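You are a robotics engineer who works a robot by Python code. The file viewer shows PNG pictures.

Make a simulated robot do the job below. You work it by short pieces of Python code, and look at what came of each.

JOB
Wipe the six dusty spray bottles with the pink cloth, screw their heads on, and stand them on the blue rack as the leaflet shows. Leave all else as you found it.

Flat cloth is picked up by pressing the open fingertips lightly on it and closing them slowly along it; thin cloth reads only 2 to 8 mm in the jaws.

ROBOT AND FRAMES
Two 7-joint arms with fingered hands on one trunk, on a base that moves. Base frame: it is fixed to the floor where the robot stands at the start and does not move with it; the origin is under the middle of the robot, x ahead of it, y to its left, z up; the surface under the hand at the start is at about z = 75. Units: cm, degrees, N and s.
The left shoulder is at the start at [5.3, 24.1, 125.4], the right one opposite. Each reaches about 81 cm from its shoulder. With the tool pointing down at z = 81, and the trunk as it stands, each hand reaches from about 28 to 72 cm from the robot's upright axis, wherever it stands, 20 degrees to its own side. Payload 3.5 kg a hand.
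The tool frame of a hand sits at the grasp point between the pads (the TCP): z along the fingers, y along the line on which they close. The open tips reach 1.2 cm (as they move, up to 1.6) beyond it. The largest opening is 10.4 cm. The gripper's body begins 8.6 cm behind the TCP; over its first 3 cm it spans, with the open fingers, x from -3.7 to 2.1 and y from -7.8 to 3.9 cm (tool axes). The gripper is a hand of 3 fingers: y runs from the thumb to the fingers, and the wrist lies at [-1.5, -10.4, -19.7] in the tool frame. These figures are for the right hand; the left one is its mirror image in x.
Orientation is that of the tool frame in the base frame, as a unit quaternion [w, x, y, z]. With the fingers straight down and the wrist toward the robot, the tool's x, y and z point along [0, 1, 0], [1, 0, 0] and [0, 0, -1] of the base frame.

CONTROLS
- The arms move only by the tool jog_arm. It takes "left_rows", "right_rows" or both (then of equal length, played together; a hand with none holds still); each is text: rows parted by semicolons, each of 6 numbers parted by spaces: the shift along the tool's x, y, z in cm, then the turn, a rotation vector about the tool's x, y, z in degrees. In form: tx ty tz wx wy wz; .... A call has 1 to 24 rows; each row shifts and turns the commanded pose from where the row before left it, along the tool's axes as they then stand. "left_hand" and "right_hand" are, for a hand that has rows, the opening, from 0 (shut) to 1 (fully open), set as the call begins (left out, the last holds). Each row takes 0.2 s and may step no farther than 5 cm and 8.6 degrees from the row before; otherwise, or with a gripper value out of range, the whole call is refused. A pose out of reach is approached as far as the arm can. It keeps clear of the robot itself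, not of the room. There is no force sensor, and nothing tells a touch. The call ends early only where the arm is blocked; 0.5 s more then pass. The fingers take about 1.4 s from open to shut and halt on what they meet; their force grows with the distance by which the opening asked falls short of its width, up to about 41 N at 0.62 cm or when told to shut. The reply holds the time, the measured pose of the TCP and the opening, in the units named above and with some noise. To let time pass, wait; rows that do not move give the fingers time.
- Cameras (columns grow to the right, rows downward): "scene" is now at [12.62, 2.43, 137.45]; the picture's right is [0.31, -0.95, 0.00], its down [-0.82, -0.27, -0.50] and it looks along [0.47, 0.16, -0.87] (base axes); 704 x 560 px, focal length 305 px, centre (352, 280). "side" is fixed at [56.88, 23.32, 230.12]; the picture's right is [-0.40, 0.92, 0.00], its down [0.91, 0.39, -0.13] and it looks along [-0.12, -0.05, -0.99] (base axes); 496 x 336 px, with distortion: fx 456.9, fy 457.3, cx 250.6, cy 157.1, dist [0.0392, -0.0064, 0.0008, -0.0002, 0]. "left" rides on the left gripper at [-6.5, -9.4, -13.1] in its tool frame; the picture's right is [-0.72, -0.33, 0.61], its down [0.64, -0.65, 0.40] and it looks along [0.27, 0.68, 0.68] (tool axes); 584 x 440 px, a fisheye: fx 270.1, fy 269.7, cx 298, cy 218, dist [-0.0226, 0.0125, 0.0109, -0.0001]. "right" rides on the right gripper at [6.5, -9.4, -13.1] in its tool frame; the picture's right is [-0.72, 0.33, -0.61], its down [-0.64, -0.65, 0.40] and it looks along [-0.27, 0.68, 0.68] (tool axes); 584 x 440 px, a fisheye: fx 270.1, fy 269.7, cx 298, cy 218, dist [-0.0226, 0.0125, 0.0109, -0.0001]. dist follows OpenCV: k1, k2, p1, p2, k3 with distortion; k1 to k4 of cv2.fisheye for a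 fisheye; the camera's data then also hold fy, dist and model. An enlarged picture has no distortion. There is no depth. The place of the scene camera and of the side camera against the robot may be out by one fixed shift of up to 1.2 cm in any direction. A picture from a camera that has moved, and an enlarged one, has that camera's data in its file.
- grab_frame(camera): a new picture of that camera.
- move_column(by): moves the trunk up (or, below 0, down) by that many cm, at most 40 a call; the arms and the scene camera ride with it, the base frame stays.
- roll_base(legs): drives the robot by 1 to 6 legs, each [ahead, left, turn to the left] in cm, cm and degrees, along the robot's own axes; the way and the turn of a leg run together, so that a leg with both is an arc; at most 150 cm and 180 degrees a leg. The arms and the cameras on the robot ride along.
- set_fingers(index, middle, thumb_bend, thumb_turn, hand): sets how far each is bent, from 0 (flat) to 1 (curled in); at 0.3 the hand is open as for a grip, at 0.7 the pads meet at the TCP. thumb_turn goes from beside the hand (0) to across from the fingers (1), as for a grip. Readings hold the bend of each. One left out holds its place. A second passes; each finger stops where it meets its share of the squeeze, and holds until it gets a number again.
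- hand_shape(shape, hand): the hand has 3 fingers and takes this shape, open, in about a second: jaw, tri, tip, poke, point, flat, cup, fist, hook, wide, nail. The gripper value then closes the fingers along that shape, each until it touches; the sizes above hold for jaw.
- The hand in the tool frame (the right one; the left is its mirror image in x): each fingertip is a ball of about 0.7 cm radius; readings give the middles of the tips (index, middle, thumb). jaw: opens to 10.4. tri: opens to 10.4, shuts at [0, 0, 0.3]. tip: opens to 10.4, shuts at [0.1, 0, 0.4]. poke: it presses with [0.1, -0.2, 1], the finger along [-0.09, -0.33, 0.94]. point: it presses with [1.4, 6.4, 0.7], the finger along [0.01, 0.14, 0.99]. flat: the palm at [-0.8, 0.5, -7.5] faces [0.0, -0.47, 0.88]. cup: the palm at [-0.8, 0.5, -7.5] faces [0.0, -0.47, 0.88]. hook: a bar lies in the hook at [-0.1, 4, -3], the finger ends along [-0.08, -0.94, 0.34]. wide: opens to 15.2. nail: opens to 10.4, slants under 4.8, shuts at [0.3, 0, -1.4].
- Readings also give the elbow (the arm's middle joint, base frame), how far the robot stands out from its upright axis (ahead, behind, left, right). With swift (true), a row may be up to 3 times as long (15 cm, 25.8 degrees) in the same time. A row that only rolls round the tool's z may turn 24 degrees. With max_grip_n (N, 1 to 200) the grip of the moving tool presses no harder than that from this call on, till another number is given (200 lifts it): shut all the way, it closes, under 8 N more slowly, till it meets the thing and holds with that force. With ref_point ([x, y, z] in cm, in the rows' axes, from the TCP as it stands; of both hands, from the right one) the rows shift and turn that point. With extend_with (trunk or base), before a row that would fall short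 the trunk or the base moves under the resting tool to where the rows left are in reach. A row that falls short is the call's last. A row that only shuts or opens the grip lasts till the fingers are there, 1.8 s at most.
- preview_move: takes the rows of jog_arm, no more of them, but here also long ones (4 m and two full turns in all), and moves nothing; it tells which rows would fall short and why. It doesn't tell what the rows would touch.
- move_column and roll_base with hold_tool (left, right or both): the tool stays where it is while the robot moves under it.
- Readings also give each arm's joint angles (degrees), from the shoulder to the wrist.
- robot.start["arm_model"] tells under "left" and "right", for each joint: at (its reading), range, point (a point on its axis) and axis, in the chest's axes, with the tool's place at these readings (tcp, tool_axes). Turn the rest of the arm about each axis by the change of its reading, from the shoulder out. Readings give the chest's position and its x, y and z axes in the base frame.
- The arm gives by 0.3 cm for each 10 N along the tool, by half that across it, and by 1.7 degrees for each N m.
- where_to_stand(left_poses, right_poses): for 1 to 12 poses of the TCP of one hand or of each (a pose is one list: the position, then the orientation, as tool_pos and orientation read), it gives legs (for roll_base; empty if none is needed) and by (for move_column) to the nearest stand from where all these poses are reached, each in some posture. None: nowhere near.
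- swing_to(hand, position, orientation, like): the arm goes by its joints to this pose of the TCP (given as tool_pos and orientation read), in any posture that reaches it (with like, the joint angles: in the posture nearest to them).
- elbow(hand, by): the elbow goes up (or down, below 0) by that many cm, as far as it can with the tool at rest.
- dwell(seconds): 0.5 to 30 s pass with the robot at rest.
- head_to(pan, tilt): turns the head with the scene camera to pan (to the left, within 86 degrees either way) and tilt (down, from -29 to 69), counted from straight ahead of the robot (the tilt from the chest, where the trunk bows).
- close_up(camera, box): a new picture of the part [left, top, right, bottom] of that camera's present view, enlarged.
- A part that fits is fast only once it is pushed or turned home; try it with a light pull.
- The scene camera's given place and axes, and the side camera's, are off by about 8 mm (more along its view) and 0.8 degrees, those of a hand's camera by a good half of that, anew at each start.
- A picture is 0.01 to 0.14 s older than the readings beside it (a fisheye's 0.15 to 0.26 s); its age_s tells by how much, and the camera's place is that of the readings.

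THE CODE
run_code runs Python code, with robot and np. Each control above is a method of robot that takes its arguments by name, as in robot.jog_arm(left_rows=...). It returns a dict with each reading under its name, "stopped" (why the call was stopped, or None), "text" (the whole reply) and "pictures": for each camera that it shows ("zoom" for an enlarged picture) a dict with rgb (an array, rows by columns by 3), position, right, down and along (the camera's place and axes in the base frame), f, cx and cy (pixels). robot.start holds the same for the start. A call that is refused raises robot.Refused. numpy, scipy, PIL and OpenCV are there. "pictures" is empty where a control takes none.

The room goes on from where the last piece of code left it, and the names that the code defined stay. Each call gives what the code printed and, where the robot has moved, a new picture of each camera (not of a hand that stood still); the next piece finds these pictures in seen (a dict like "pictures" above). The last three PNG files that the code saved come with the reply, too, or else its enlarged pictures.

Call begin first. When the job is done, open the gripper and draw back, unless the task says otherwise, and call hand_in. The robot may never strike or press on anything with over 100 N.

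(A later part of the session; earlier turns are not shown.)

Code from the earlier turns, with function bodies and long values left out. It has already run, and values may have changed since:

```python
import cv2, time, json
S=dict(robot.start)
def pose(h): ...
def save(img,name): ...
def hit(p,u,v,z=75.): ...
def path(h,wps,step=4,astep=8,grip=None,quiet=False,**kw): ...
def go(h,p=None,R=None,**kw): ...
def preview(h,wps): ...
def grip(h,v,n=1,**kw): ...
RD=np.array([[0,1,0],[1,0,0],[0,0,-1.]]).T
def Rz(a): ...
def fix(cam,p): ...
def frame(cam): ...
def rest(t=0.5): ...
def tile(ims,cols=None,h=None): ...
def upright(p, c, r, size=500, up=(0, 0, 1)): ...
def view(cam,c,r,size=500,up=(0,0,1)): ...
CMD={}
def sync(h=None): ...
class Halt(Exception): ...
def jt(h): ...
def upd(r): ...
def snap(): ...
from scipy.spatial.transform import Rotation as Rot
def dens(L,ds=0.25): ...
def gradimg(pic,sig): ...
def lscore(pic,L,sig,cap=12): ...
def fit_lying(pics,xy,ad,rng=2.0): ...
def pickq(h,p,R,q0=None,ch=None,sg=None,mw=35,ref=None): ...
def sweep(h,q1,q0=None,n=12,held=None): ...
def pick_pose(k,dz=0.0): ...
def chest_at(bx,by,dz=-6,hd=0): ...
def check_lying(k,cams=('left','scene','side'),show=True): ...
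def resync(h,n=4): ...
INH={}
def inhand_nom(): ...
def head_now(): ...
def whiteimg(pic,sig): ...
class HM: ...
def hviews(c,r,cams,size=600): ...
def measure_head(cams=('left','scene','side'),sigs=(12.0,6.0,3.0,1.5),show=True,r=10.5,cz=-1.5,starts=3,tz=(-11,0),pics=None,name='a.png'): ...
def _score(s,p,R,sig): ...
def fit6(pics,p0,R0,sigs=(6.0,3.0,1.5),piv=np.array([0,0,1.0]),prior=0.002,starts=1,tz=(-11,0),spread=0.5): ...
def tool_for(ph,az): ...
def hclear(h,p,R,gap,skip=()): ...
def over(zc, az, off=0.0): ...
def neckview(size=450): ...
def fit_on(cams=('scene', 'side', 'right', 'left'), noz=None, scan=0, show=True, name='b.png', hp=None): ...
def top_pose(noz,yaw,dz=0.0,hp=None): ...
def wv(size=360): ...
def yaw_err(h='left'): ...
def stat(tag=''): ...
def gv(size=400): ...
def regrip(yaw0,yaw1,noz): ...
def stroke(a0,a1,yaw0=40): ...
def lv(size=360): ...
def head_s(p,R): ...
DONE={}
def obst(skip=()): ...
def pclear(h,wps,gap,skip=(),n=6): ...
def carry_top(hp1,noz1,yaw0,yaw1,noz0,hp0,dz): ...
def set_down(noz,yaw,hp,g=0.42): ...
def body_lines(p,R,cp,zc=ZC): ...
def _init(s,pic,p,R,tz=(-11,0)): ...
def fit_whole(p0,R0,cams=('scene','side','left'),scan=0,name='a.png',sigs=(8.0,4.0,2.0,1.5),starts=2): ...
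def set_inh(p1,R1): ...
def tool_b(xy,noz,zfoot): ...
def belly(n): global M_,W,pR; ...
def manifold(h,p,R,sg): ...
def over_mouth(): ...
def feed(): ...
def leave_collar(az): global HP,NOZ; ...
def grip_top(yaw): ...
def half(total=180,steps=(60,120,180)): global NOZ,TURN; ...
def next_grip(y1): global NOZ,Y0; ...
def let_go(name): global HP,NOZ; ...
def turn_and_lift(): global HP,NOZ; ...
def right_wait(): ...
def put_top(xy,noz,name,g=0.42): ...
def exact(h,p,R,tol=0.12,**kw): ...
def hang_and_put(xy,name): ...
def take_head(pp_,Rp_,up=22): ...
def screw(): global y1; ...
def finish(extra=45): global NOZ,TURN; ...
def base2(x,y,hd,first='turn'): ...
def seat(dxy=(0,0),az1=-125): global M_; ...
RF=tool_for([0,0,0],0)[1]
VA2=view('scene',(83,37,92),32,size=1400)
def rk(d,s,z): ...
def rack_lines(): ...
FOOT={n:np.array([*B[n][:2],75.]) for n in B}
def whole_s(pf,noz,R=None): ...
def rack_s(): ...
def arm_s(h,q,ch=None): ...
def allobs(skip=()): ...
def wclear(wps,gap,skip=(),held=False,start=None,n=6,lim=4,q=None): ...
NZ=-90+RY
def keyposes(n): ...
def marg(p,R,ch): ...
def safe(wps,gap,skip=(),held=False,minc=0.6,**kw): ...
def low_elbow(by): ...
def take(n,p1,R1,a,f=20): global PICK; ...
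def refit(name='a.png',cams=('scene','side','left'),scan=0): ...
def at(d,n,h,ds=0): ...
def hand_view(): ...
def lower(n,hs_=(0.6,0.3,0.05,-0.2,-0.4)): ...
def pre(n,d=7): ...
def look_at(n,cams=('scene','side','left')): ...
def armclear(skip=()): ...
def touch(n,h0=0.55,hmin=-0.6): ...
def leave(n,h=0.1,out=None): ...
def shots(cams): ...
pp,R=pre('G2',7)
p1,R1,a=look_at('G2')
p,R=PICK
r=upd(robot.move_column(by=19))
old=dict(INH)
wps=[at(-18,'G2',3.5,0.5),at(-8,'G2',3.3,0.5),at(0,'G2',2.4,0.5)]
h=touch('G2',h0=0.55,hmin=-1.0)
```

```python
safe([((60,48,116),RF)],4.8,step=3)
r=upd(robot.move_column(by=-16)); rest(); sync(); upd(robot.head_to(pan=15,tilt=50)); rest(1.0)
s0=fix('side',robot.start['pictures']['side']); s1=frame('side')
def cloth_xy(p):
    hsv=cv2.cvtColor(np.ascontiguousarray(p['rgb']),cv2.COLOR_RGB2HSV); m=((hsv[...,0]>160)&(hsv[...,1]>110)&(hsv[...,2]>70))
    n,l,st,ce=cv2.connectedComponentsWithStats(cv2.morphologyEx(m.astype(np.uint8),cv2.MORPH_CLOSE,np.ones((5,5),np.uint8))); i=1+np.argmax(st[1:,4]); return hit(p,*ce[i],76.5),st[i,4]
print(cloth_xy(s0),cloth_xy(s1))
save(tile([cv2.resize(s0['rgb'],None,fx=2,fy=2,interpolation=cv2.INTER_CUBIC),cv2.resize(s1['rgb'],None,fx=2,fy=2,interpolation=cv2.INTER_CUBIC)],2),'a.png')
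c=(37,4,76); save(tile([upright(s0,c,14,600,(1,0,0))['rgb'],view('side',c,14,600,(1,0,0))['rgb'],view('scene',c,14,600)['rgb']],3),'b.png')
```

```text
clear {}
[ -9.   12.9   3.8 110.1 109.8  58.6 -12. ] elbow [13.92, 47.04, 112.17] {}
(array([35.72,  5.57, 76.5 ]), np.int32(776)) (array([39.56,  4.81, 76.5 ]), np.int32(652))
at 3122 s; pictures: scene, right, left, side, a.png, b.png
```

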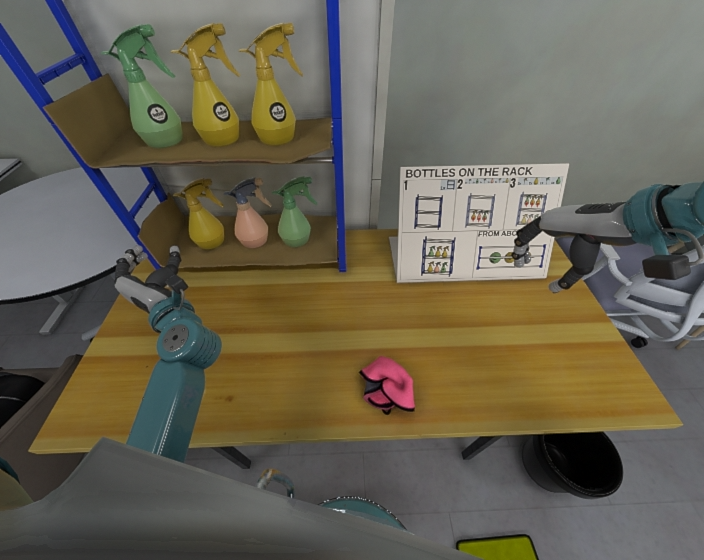

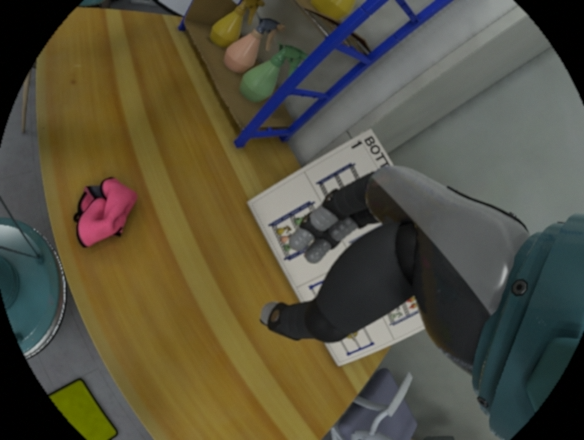

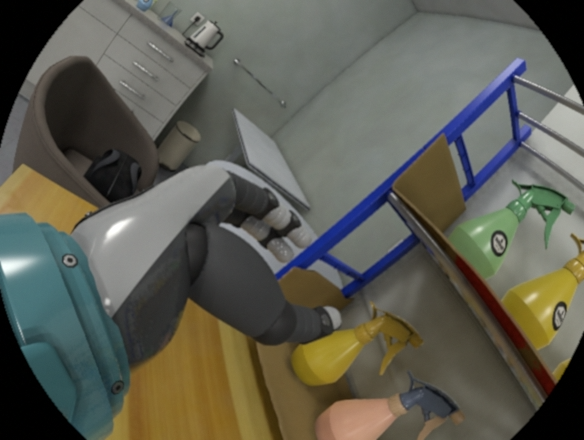

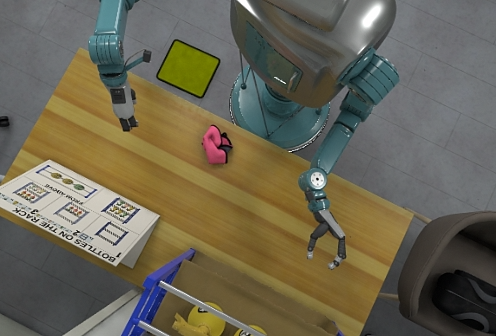

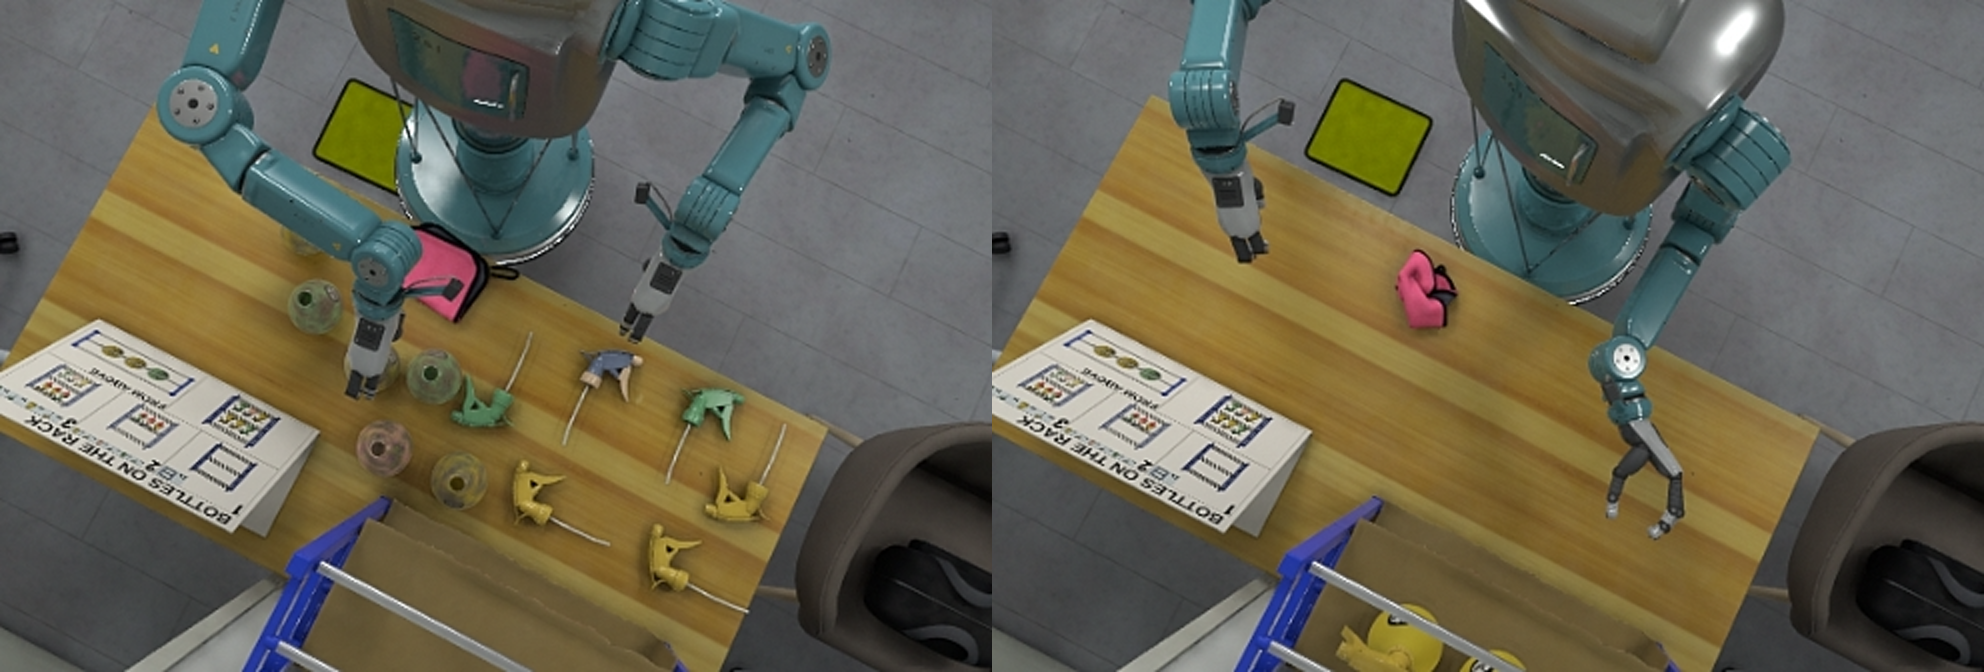

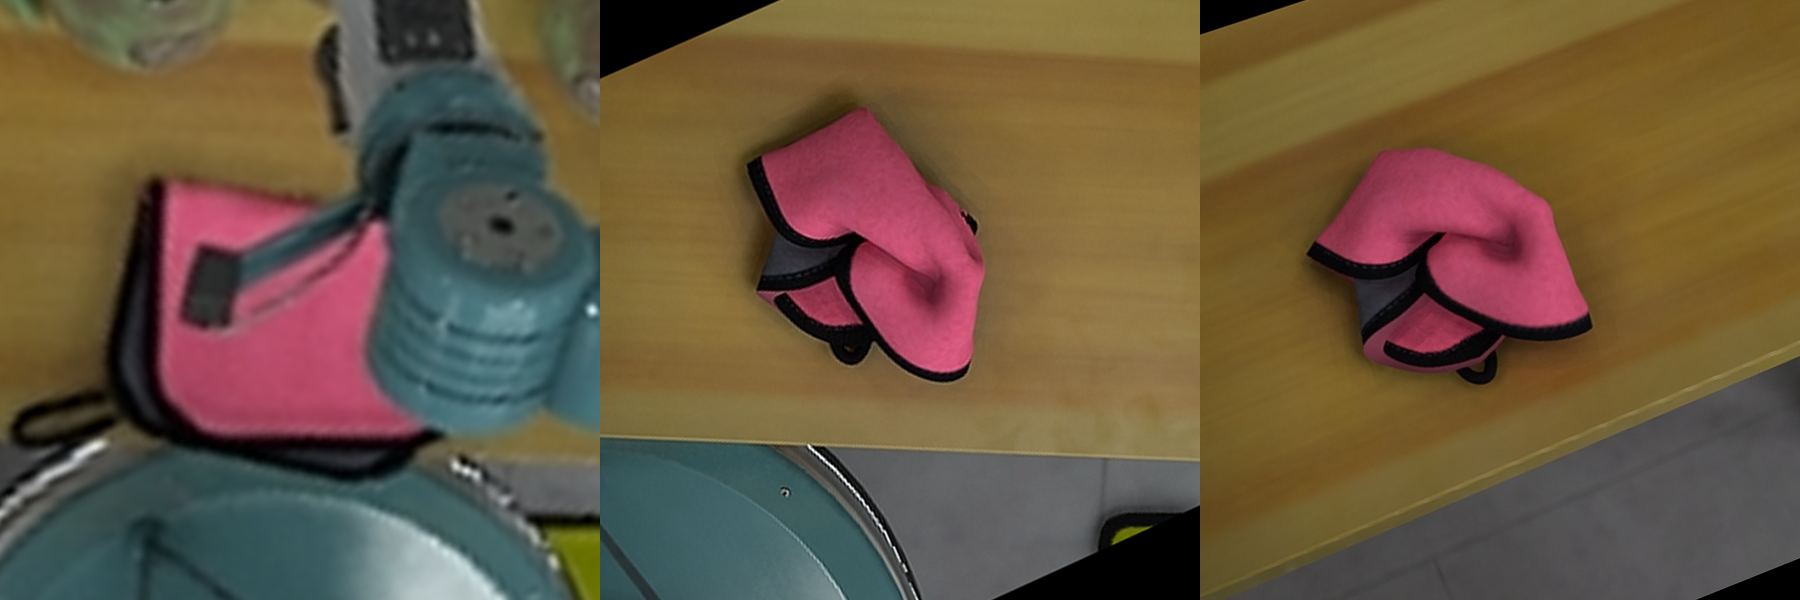

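```python
Rp=Rz(105)@RD; d_=np.array([-0.96,-0.28,0]); ps=np.array([49.5,8.5,76.8])
print(jt('right'),pose('right')[0])
wps=[((47,-6,97),Rz(65)@RD),(ps+[0,0,10],Rp),(ps,Rp),(ps+6.5*d_,Rp)]
t=preview('right',wps); print(t)
if t.startswith('every row'):
    path('right',wps[:2],grip=0.3,quiet=True,step=3); go('right',ps+[0,0,2],Rp,step=2,quiet=True); go('right',ps,Rp,step=0.7); rest()
    c=(40,5,76); i0=view('scene',c,14,600)['rgb']
    go('right',ps+5*d_,Rp,step=0.6); rest(1.0)
    save(tile([i0,view('scene',c,14,600)['rgb'],view('side',c,14,600,(1,0,0))['rgb']],3),'b.png'); print(jt('right'))
```

```text
[ 54.4  40.4 -34.4 110.5  65.  -85.3   2.8] [ 43.16 -15.6  106.07]
right hand would fall short: row 3, 4 (row 3: the arm is stretched; short by 7.5 cm and 0.0 degrees; another posture of the arm reaches the last pose; with extend_with the robot looks for a place from which the rows are in reach)
right fingertips at the last pose, as now bent (base frame): [[41.9, 9.3, 76.3], [43.5, 9.7, 76.3], [44.0, 3.7, 76.4]]
at 3122 s; pictures: scene, side
```

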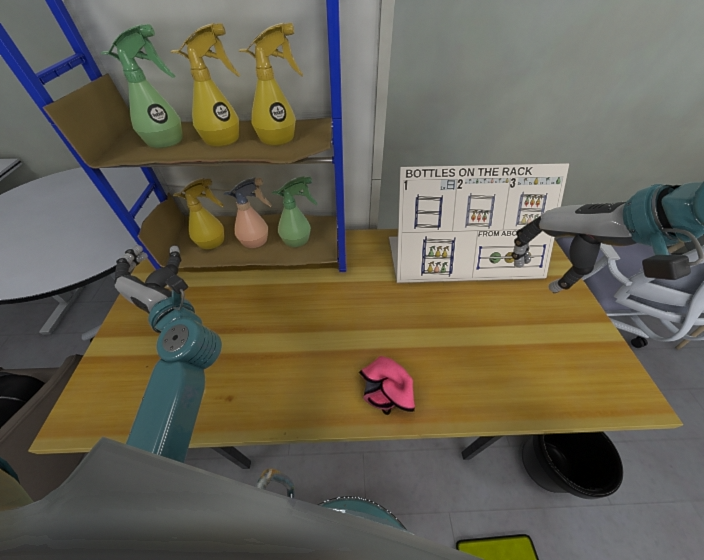

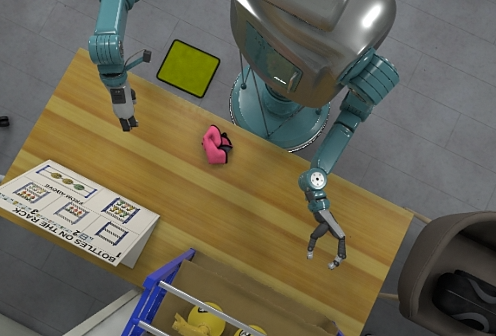

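```python
safe([((56,42,106),RF)],4.8,step=3)
base2(2.5,14,0,first='turn'); r=upd(robot.move_column(by=-6)); rest(); sync(); upd(robot.head_to(pan=0,tilt=52)); print(pose('left')[0],pose('right')[0])
wps=[((50,2,94),Rz(75)@RD),(ps+[0,0,10],Rp),(ps,Rp),(ps+6.5*d_,Rp)]
t=preview('right',wps); print(t)
if t.startswith('every row'):
    path('right',wps[:2],grip=0.3,quiet=True,step=3); go('right',ps+[0,0,2],Rp,step=2,quiet=True); go('right',ps,Rp,step=0.7); rest()
    c=(40,5,76); i0=view('scene',c,14,600)['rgb']
    go('right',ps+5*d_,Rp,step=0.6); rest(1.0)
    save(tile([i0,view('scene',c,14,600)['rgb'],view('side',c,14,600,(1,0,0))['rgb']],3),'b.png'); print(jt('right'))
```

```text
clear {}
[ -9.9   8.3  -4.  129.8 107.9  68.7 -26.1] elbow [12.67, 44.11, 95.54] {}
base [2.06, 13.62, -0.0] None
[ 43.71  55.13 100.05] [ 51.86  -3.49 100.  ]
every row is in reach
right fingertips at the last pose, as now bent (base frame): [[42.0, 9.4, 76.3], [43.7, 9.8, 76.4], [44.1, 3.9, 76.5]]
right at [49.64  8.64 76.76] err [ 0.14  0.14 -0.04] ang 0.2 gap 2.88
right at [44.77  7.2  76.82] err [0.07 0.1  0.02] ang 0.2 gap 2.88
[ 43.8  24.9 -52.8  86.3  75.4 -74.6 -64.8]
at 3138 s; pictures: scene, right, left, side, b.png
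```

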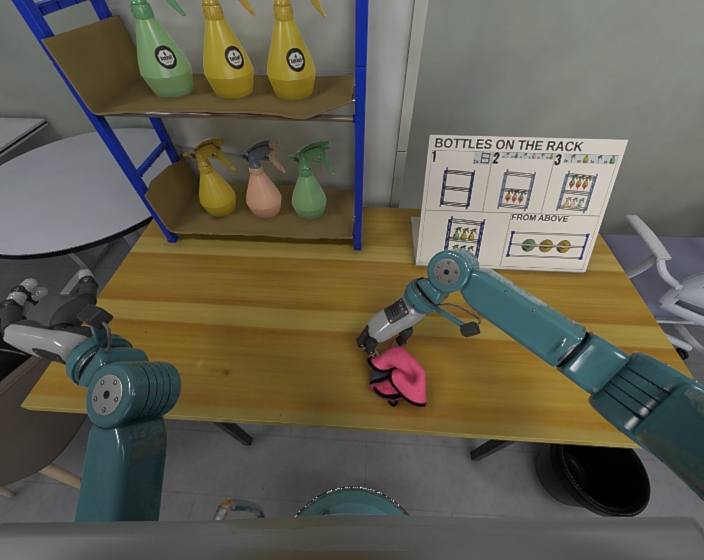

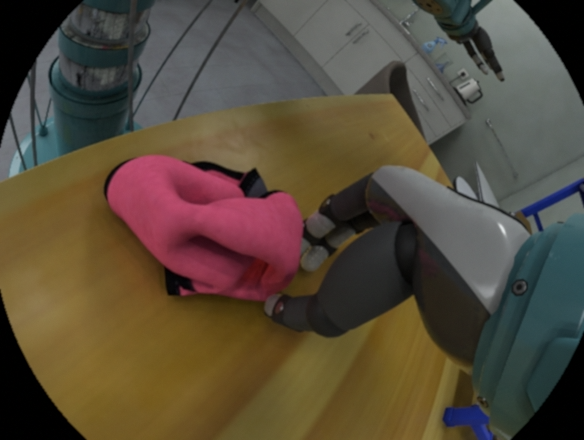

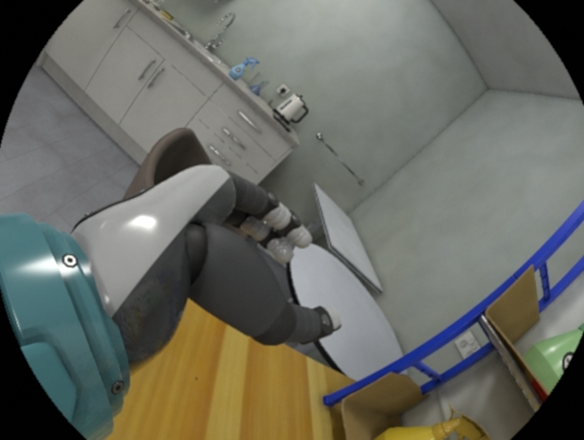

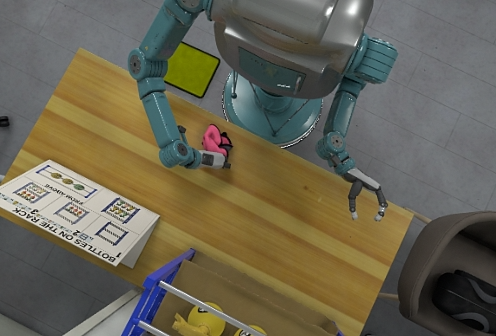

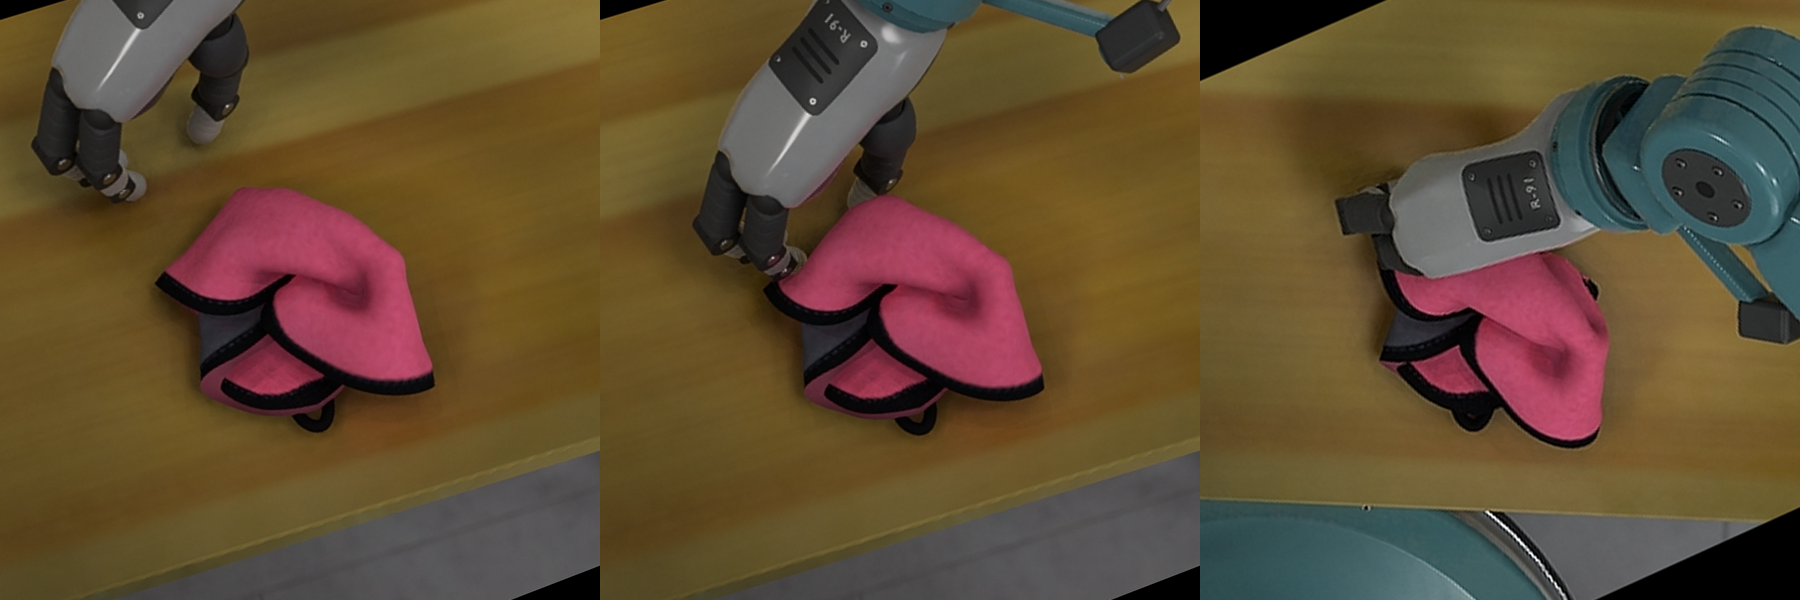

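```python
p_,R_=CMD['right']; ims=[]
for k in (1,2):
    go('right',p_+k*np.array([-1.6,-0.55,0]),Rp,step=0.5,quiet=True); rest(0.7); ims+=[view('scene',c,14,500)['rgb'],view('side',c,14,500,(1,0,0))['rgb']]
save(tile(ims,2),'b.png')
```

```text
at 3142 s; pictures: scene, right, side, b.png
```

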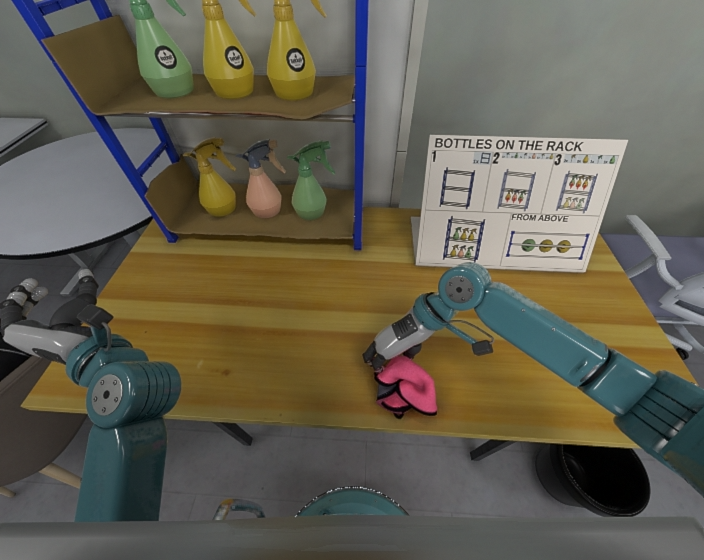

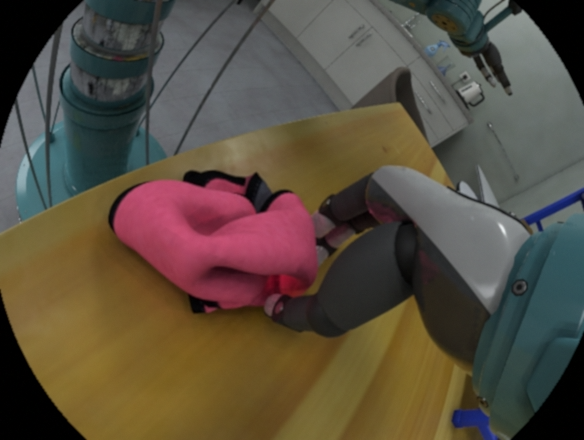

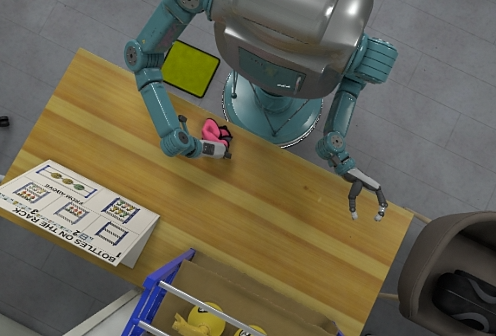

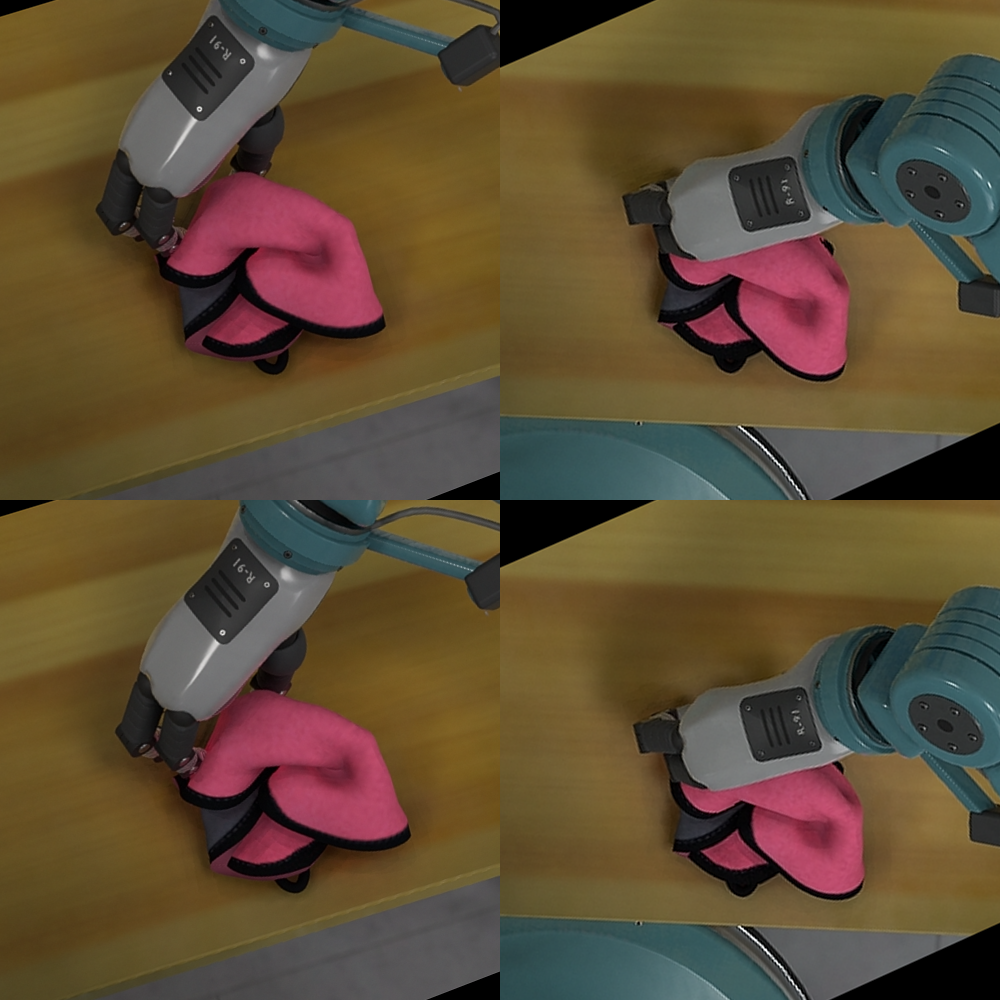

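```python
p_,R_=CMD['right']
path('right',[(p_+[3.5,1,0.3],Rp),(p_+[6,1,10],Rp)],step=1.5,quiet=True)
wps=[((48,-6,96),Rz(70)@RD),((47,-16,100),Rz(35)@RD)]; t=preview('right',wps); print(t)
if t.startswith('every row'): path('right',wps,quiet=True,step=3)
grip('right',1.0,1); grip('left',1.0,1)
upd(robot.head_to(pan=22,tilt=28)); rest(8.0)
print(cloth_xy(frame('side')),pose('left')[0],pose('right')[0])
v=view('scene',(85,37,104),30,size=1400); save(v['rgb'],'a.png')
ims=[view('scene',FOOT[n]+[0,-1,10],11,size=600)['rgb'] for n in ('G2','Y2','Y1','Y3','P','G1')]; save(tile(ims,3),'b.png')
for n in FOOT: print(n,FOOT[n],round(DONE[n],1))
```

```text
every row is in reach
right fingertips at the last pose, as now bent (base frame): [[48.5, -14.3, 99.5], [49.5, -15.7, 99.5], [45.1, -17.4, 99.6]]
(array([37.14,  3.66, 76.5 ]), np.int32(638)) [ 43.84  55.07 100.12] [ 46.97 -15.83 100.17]
Y1 [ 84.02  24.97 109.6 ] -93.3
G1 [84.13 25.05 79.8 ] -92.3
Y2 [ 84.88  37.08 109.6 ] -90.8
G2 [ 85.39  49.32 109.6 ] -91.6
P [84.77 37.06 79.8 ] -94.2
Y3 [85.45 49.59 79.8 ] -90.9
at 3171 s; pictures: scene, right, left, side, a.png, b.png
```

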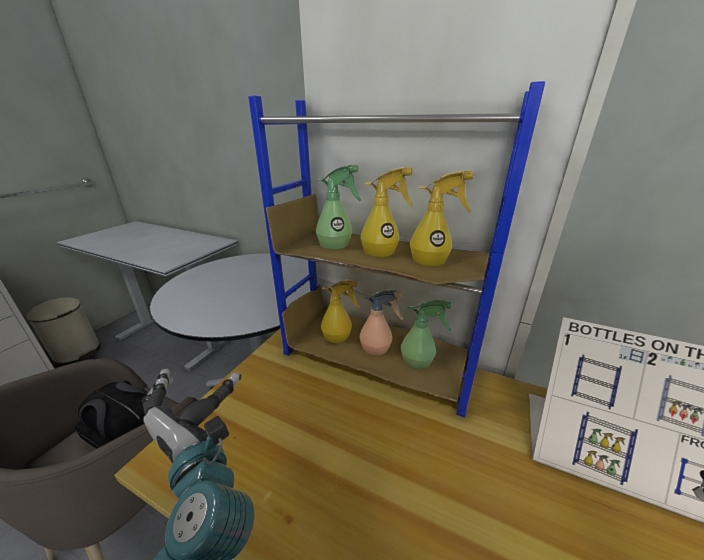

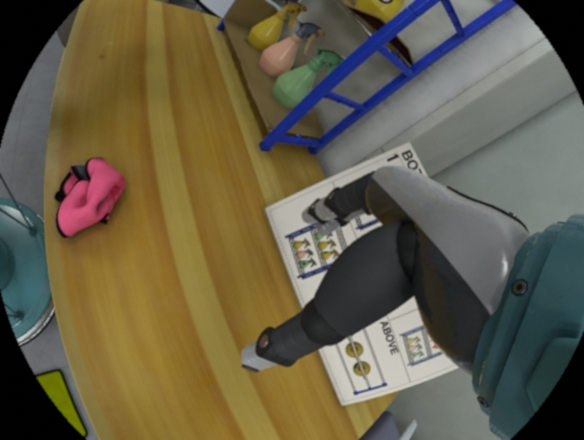

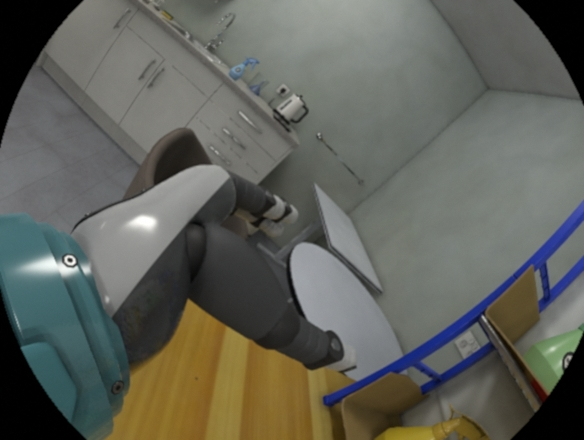

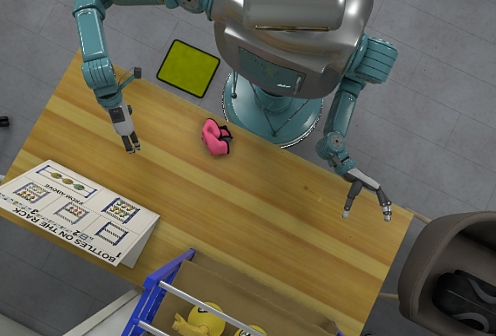

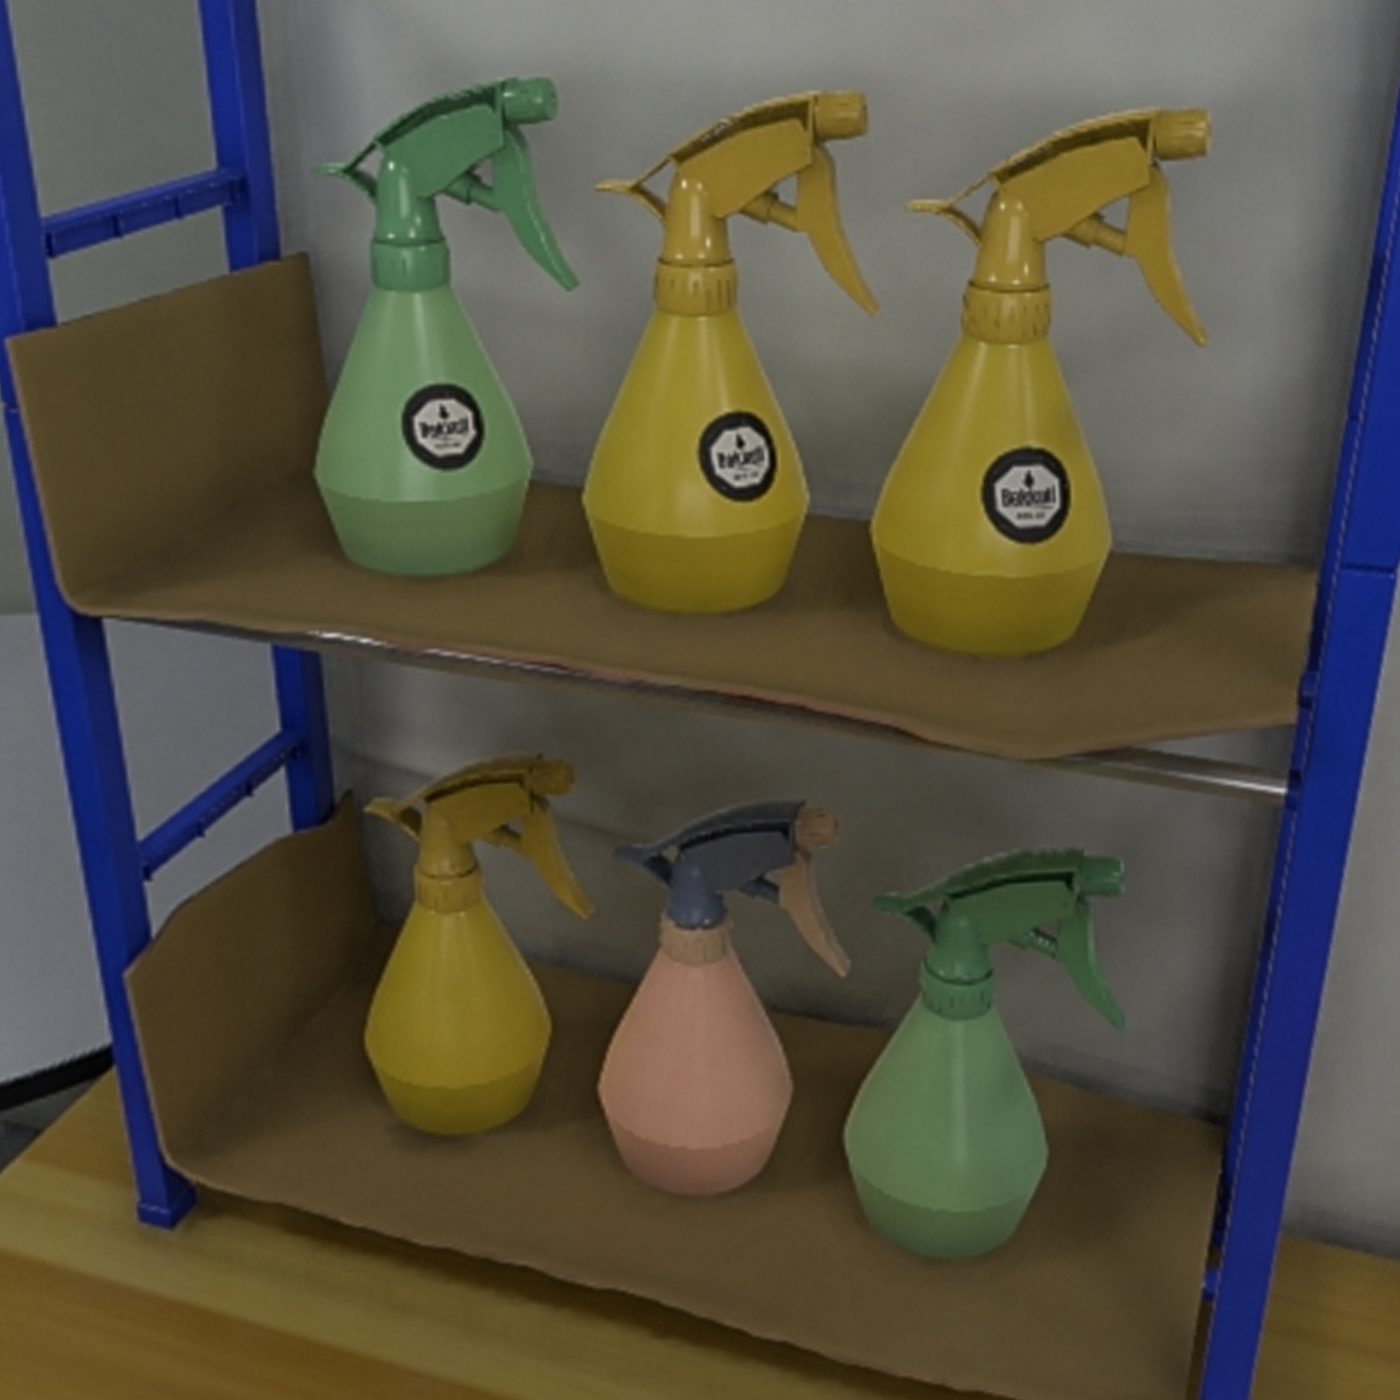

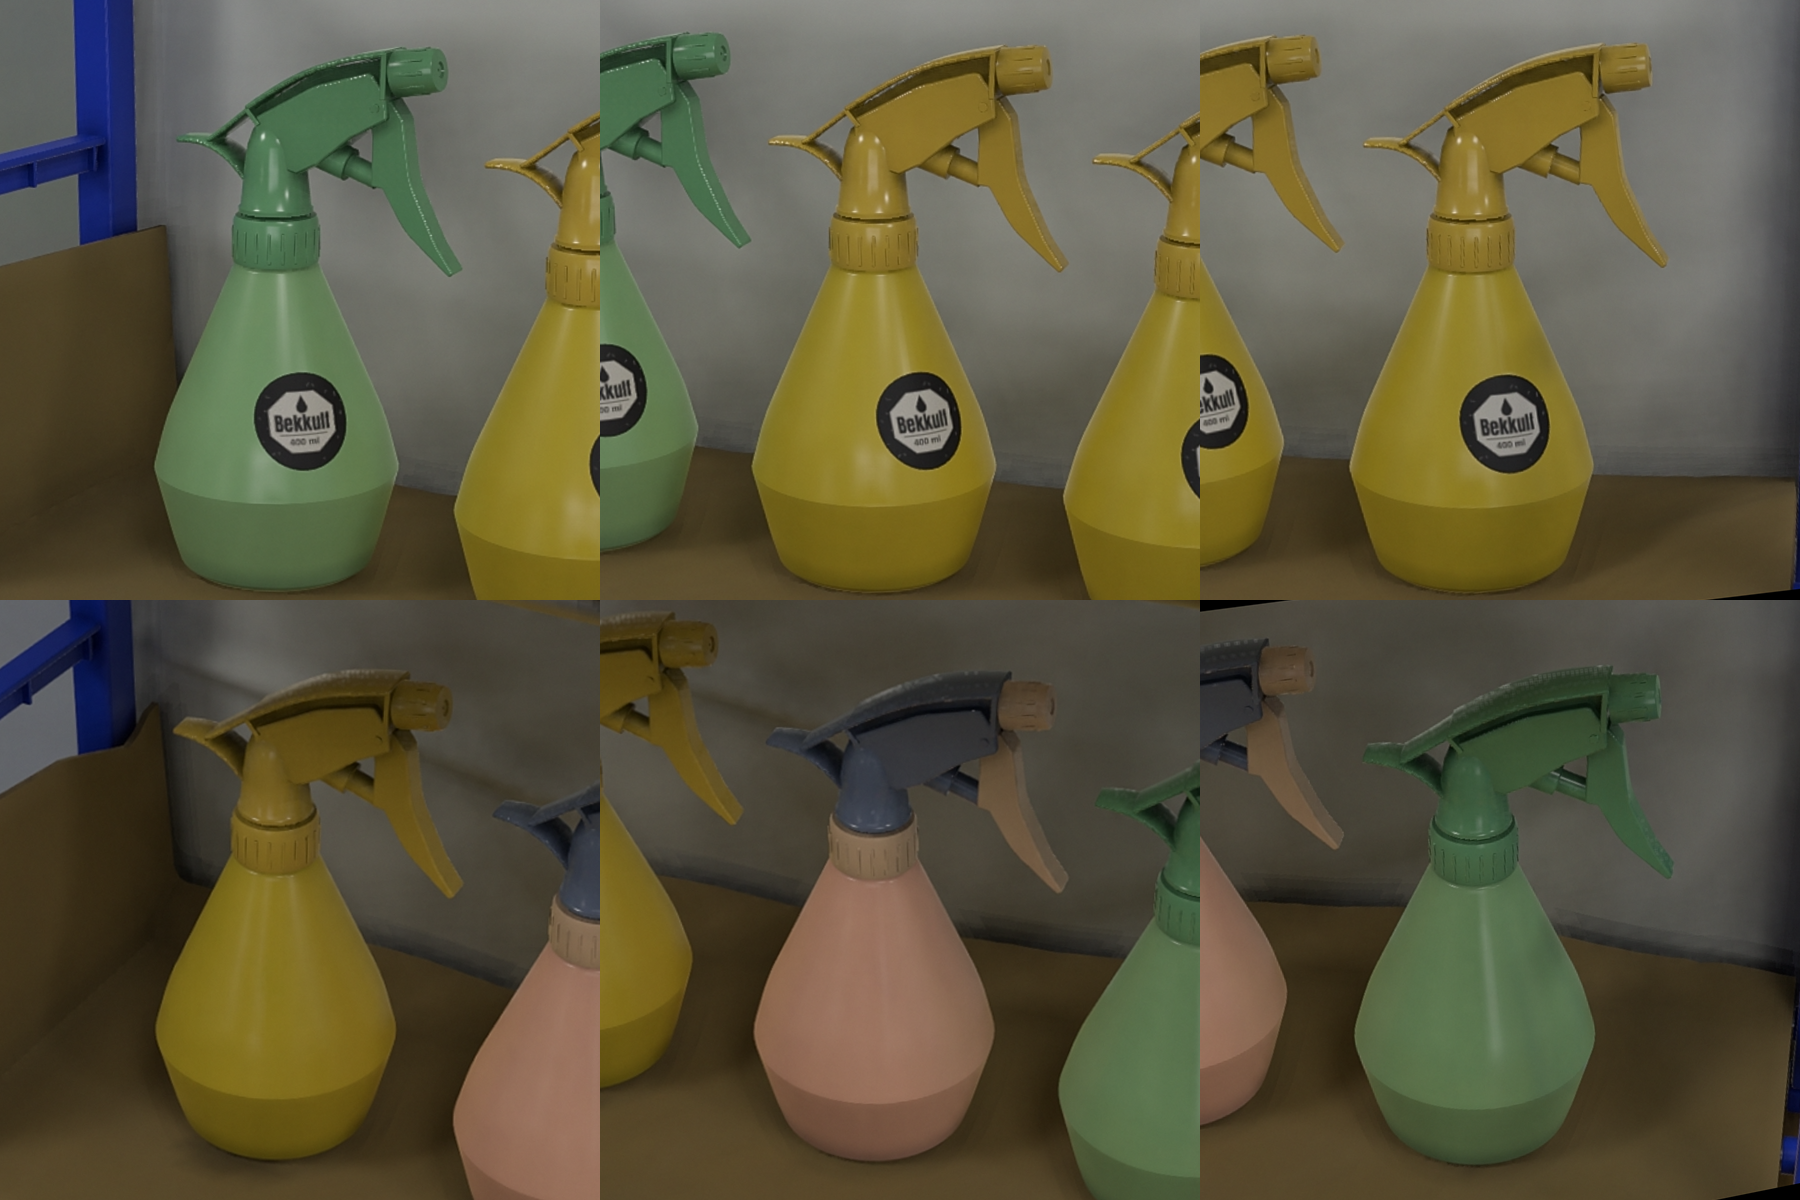

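Request:
hand_in()

```text
Handed in.
```

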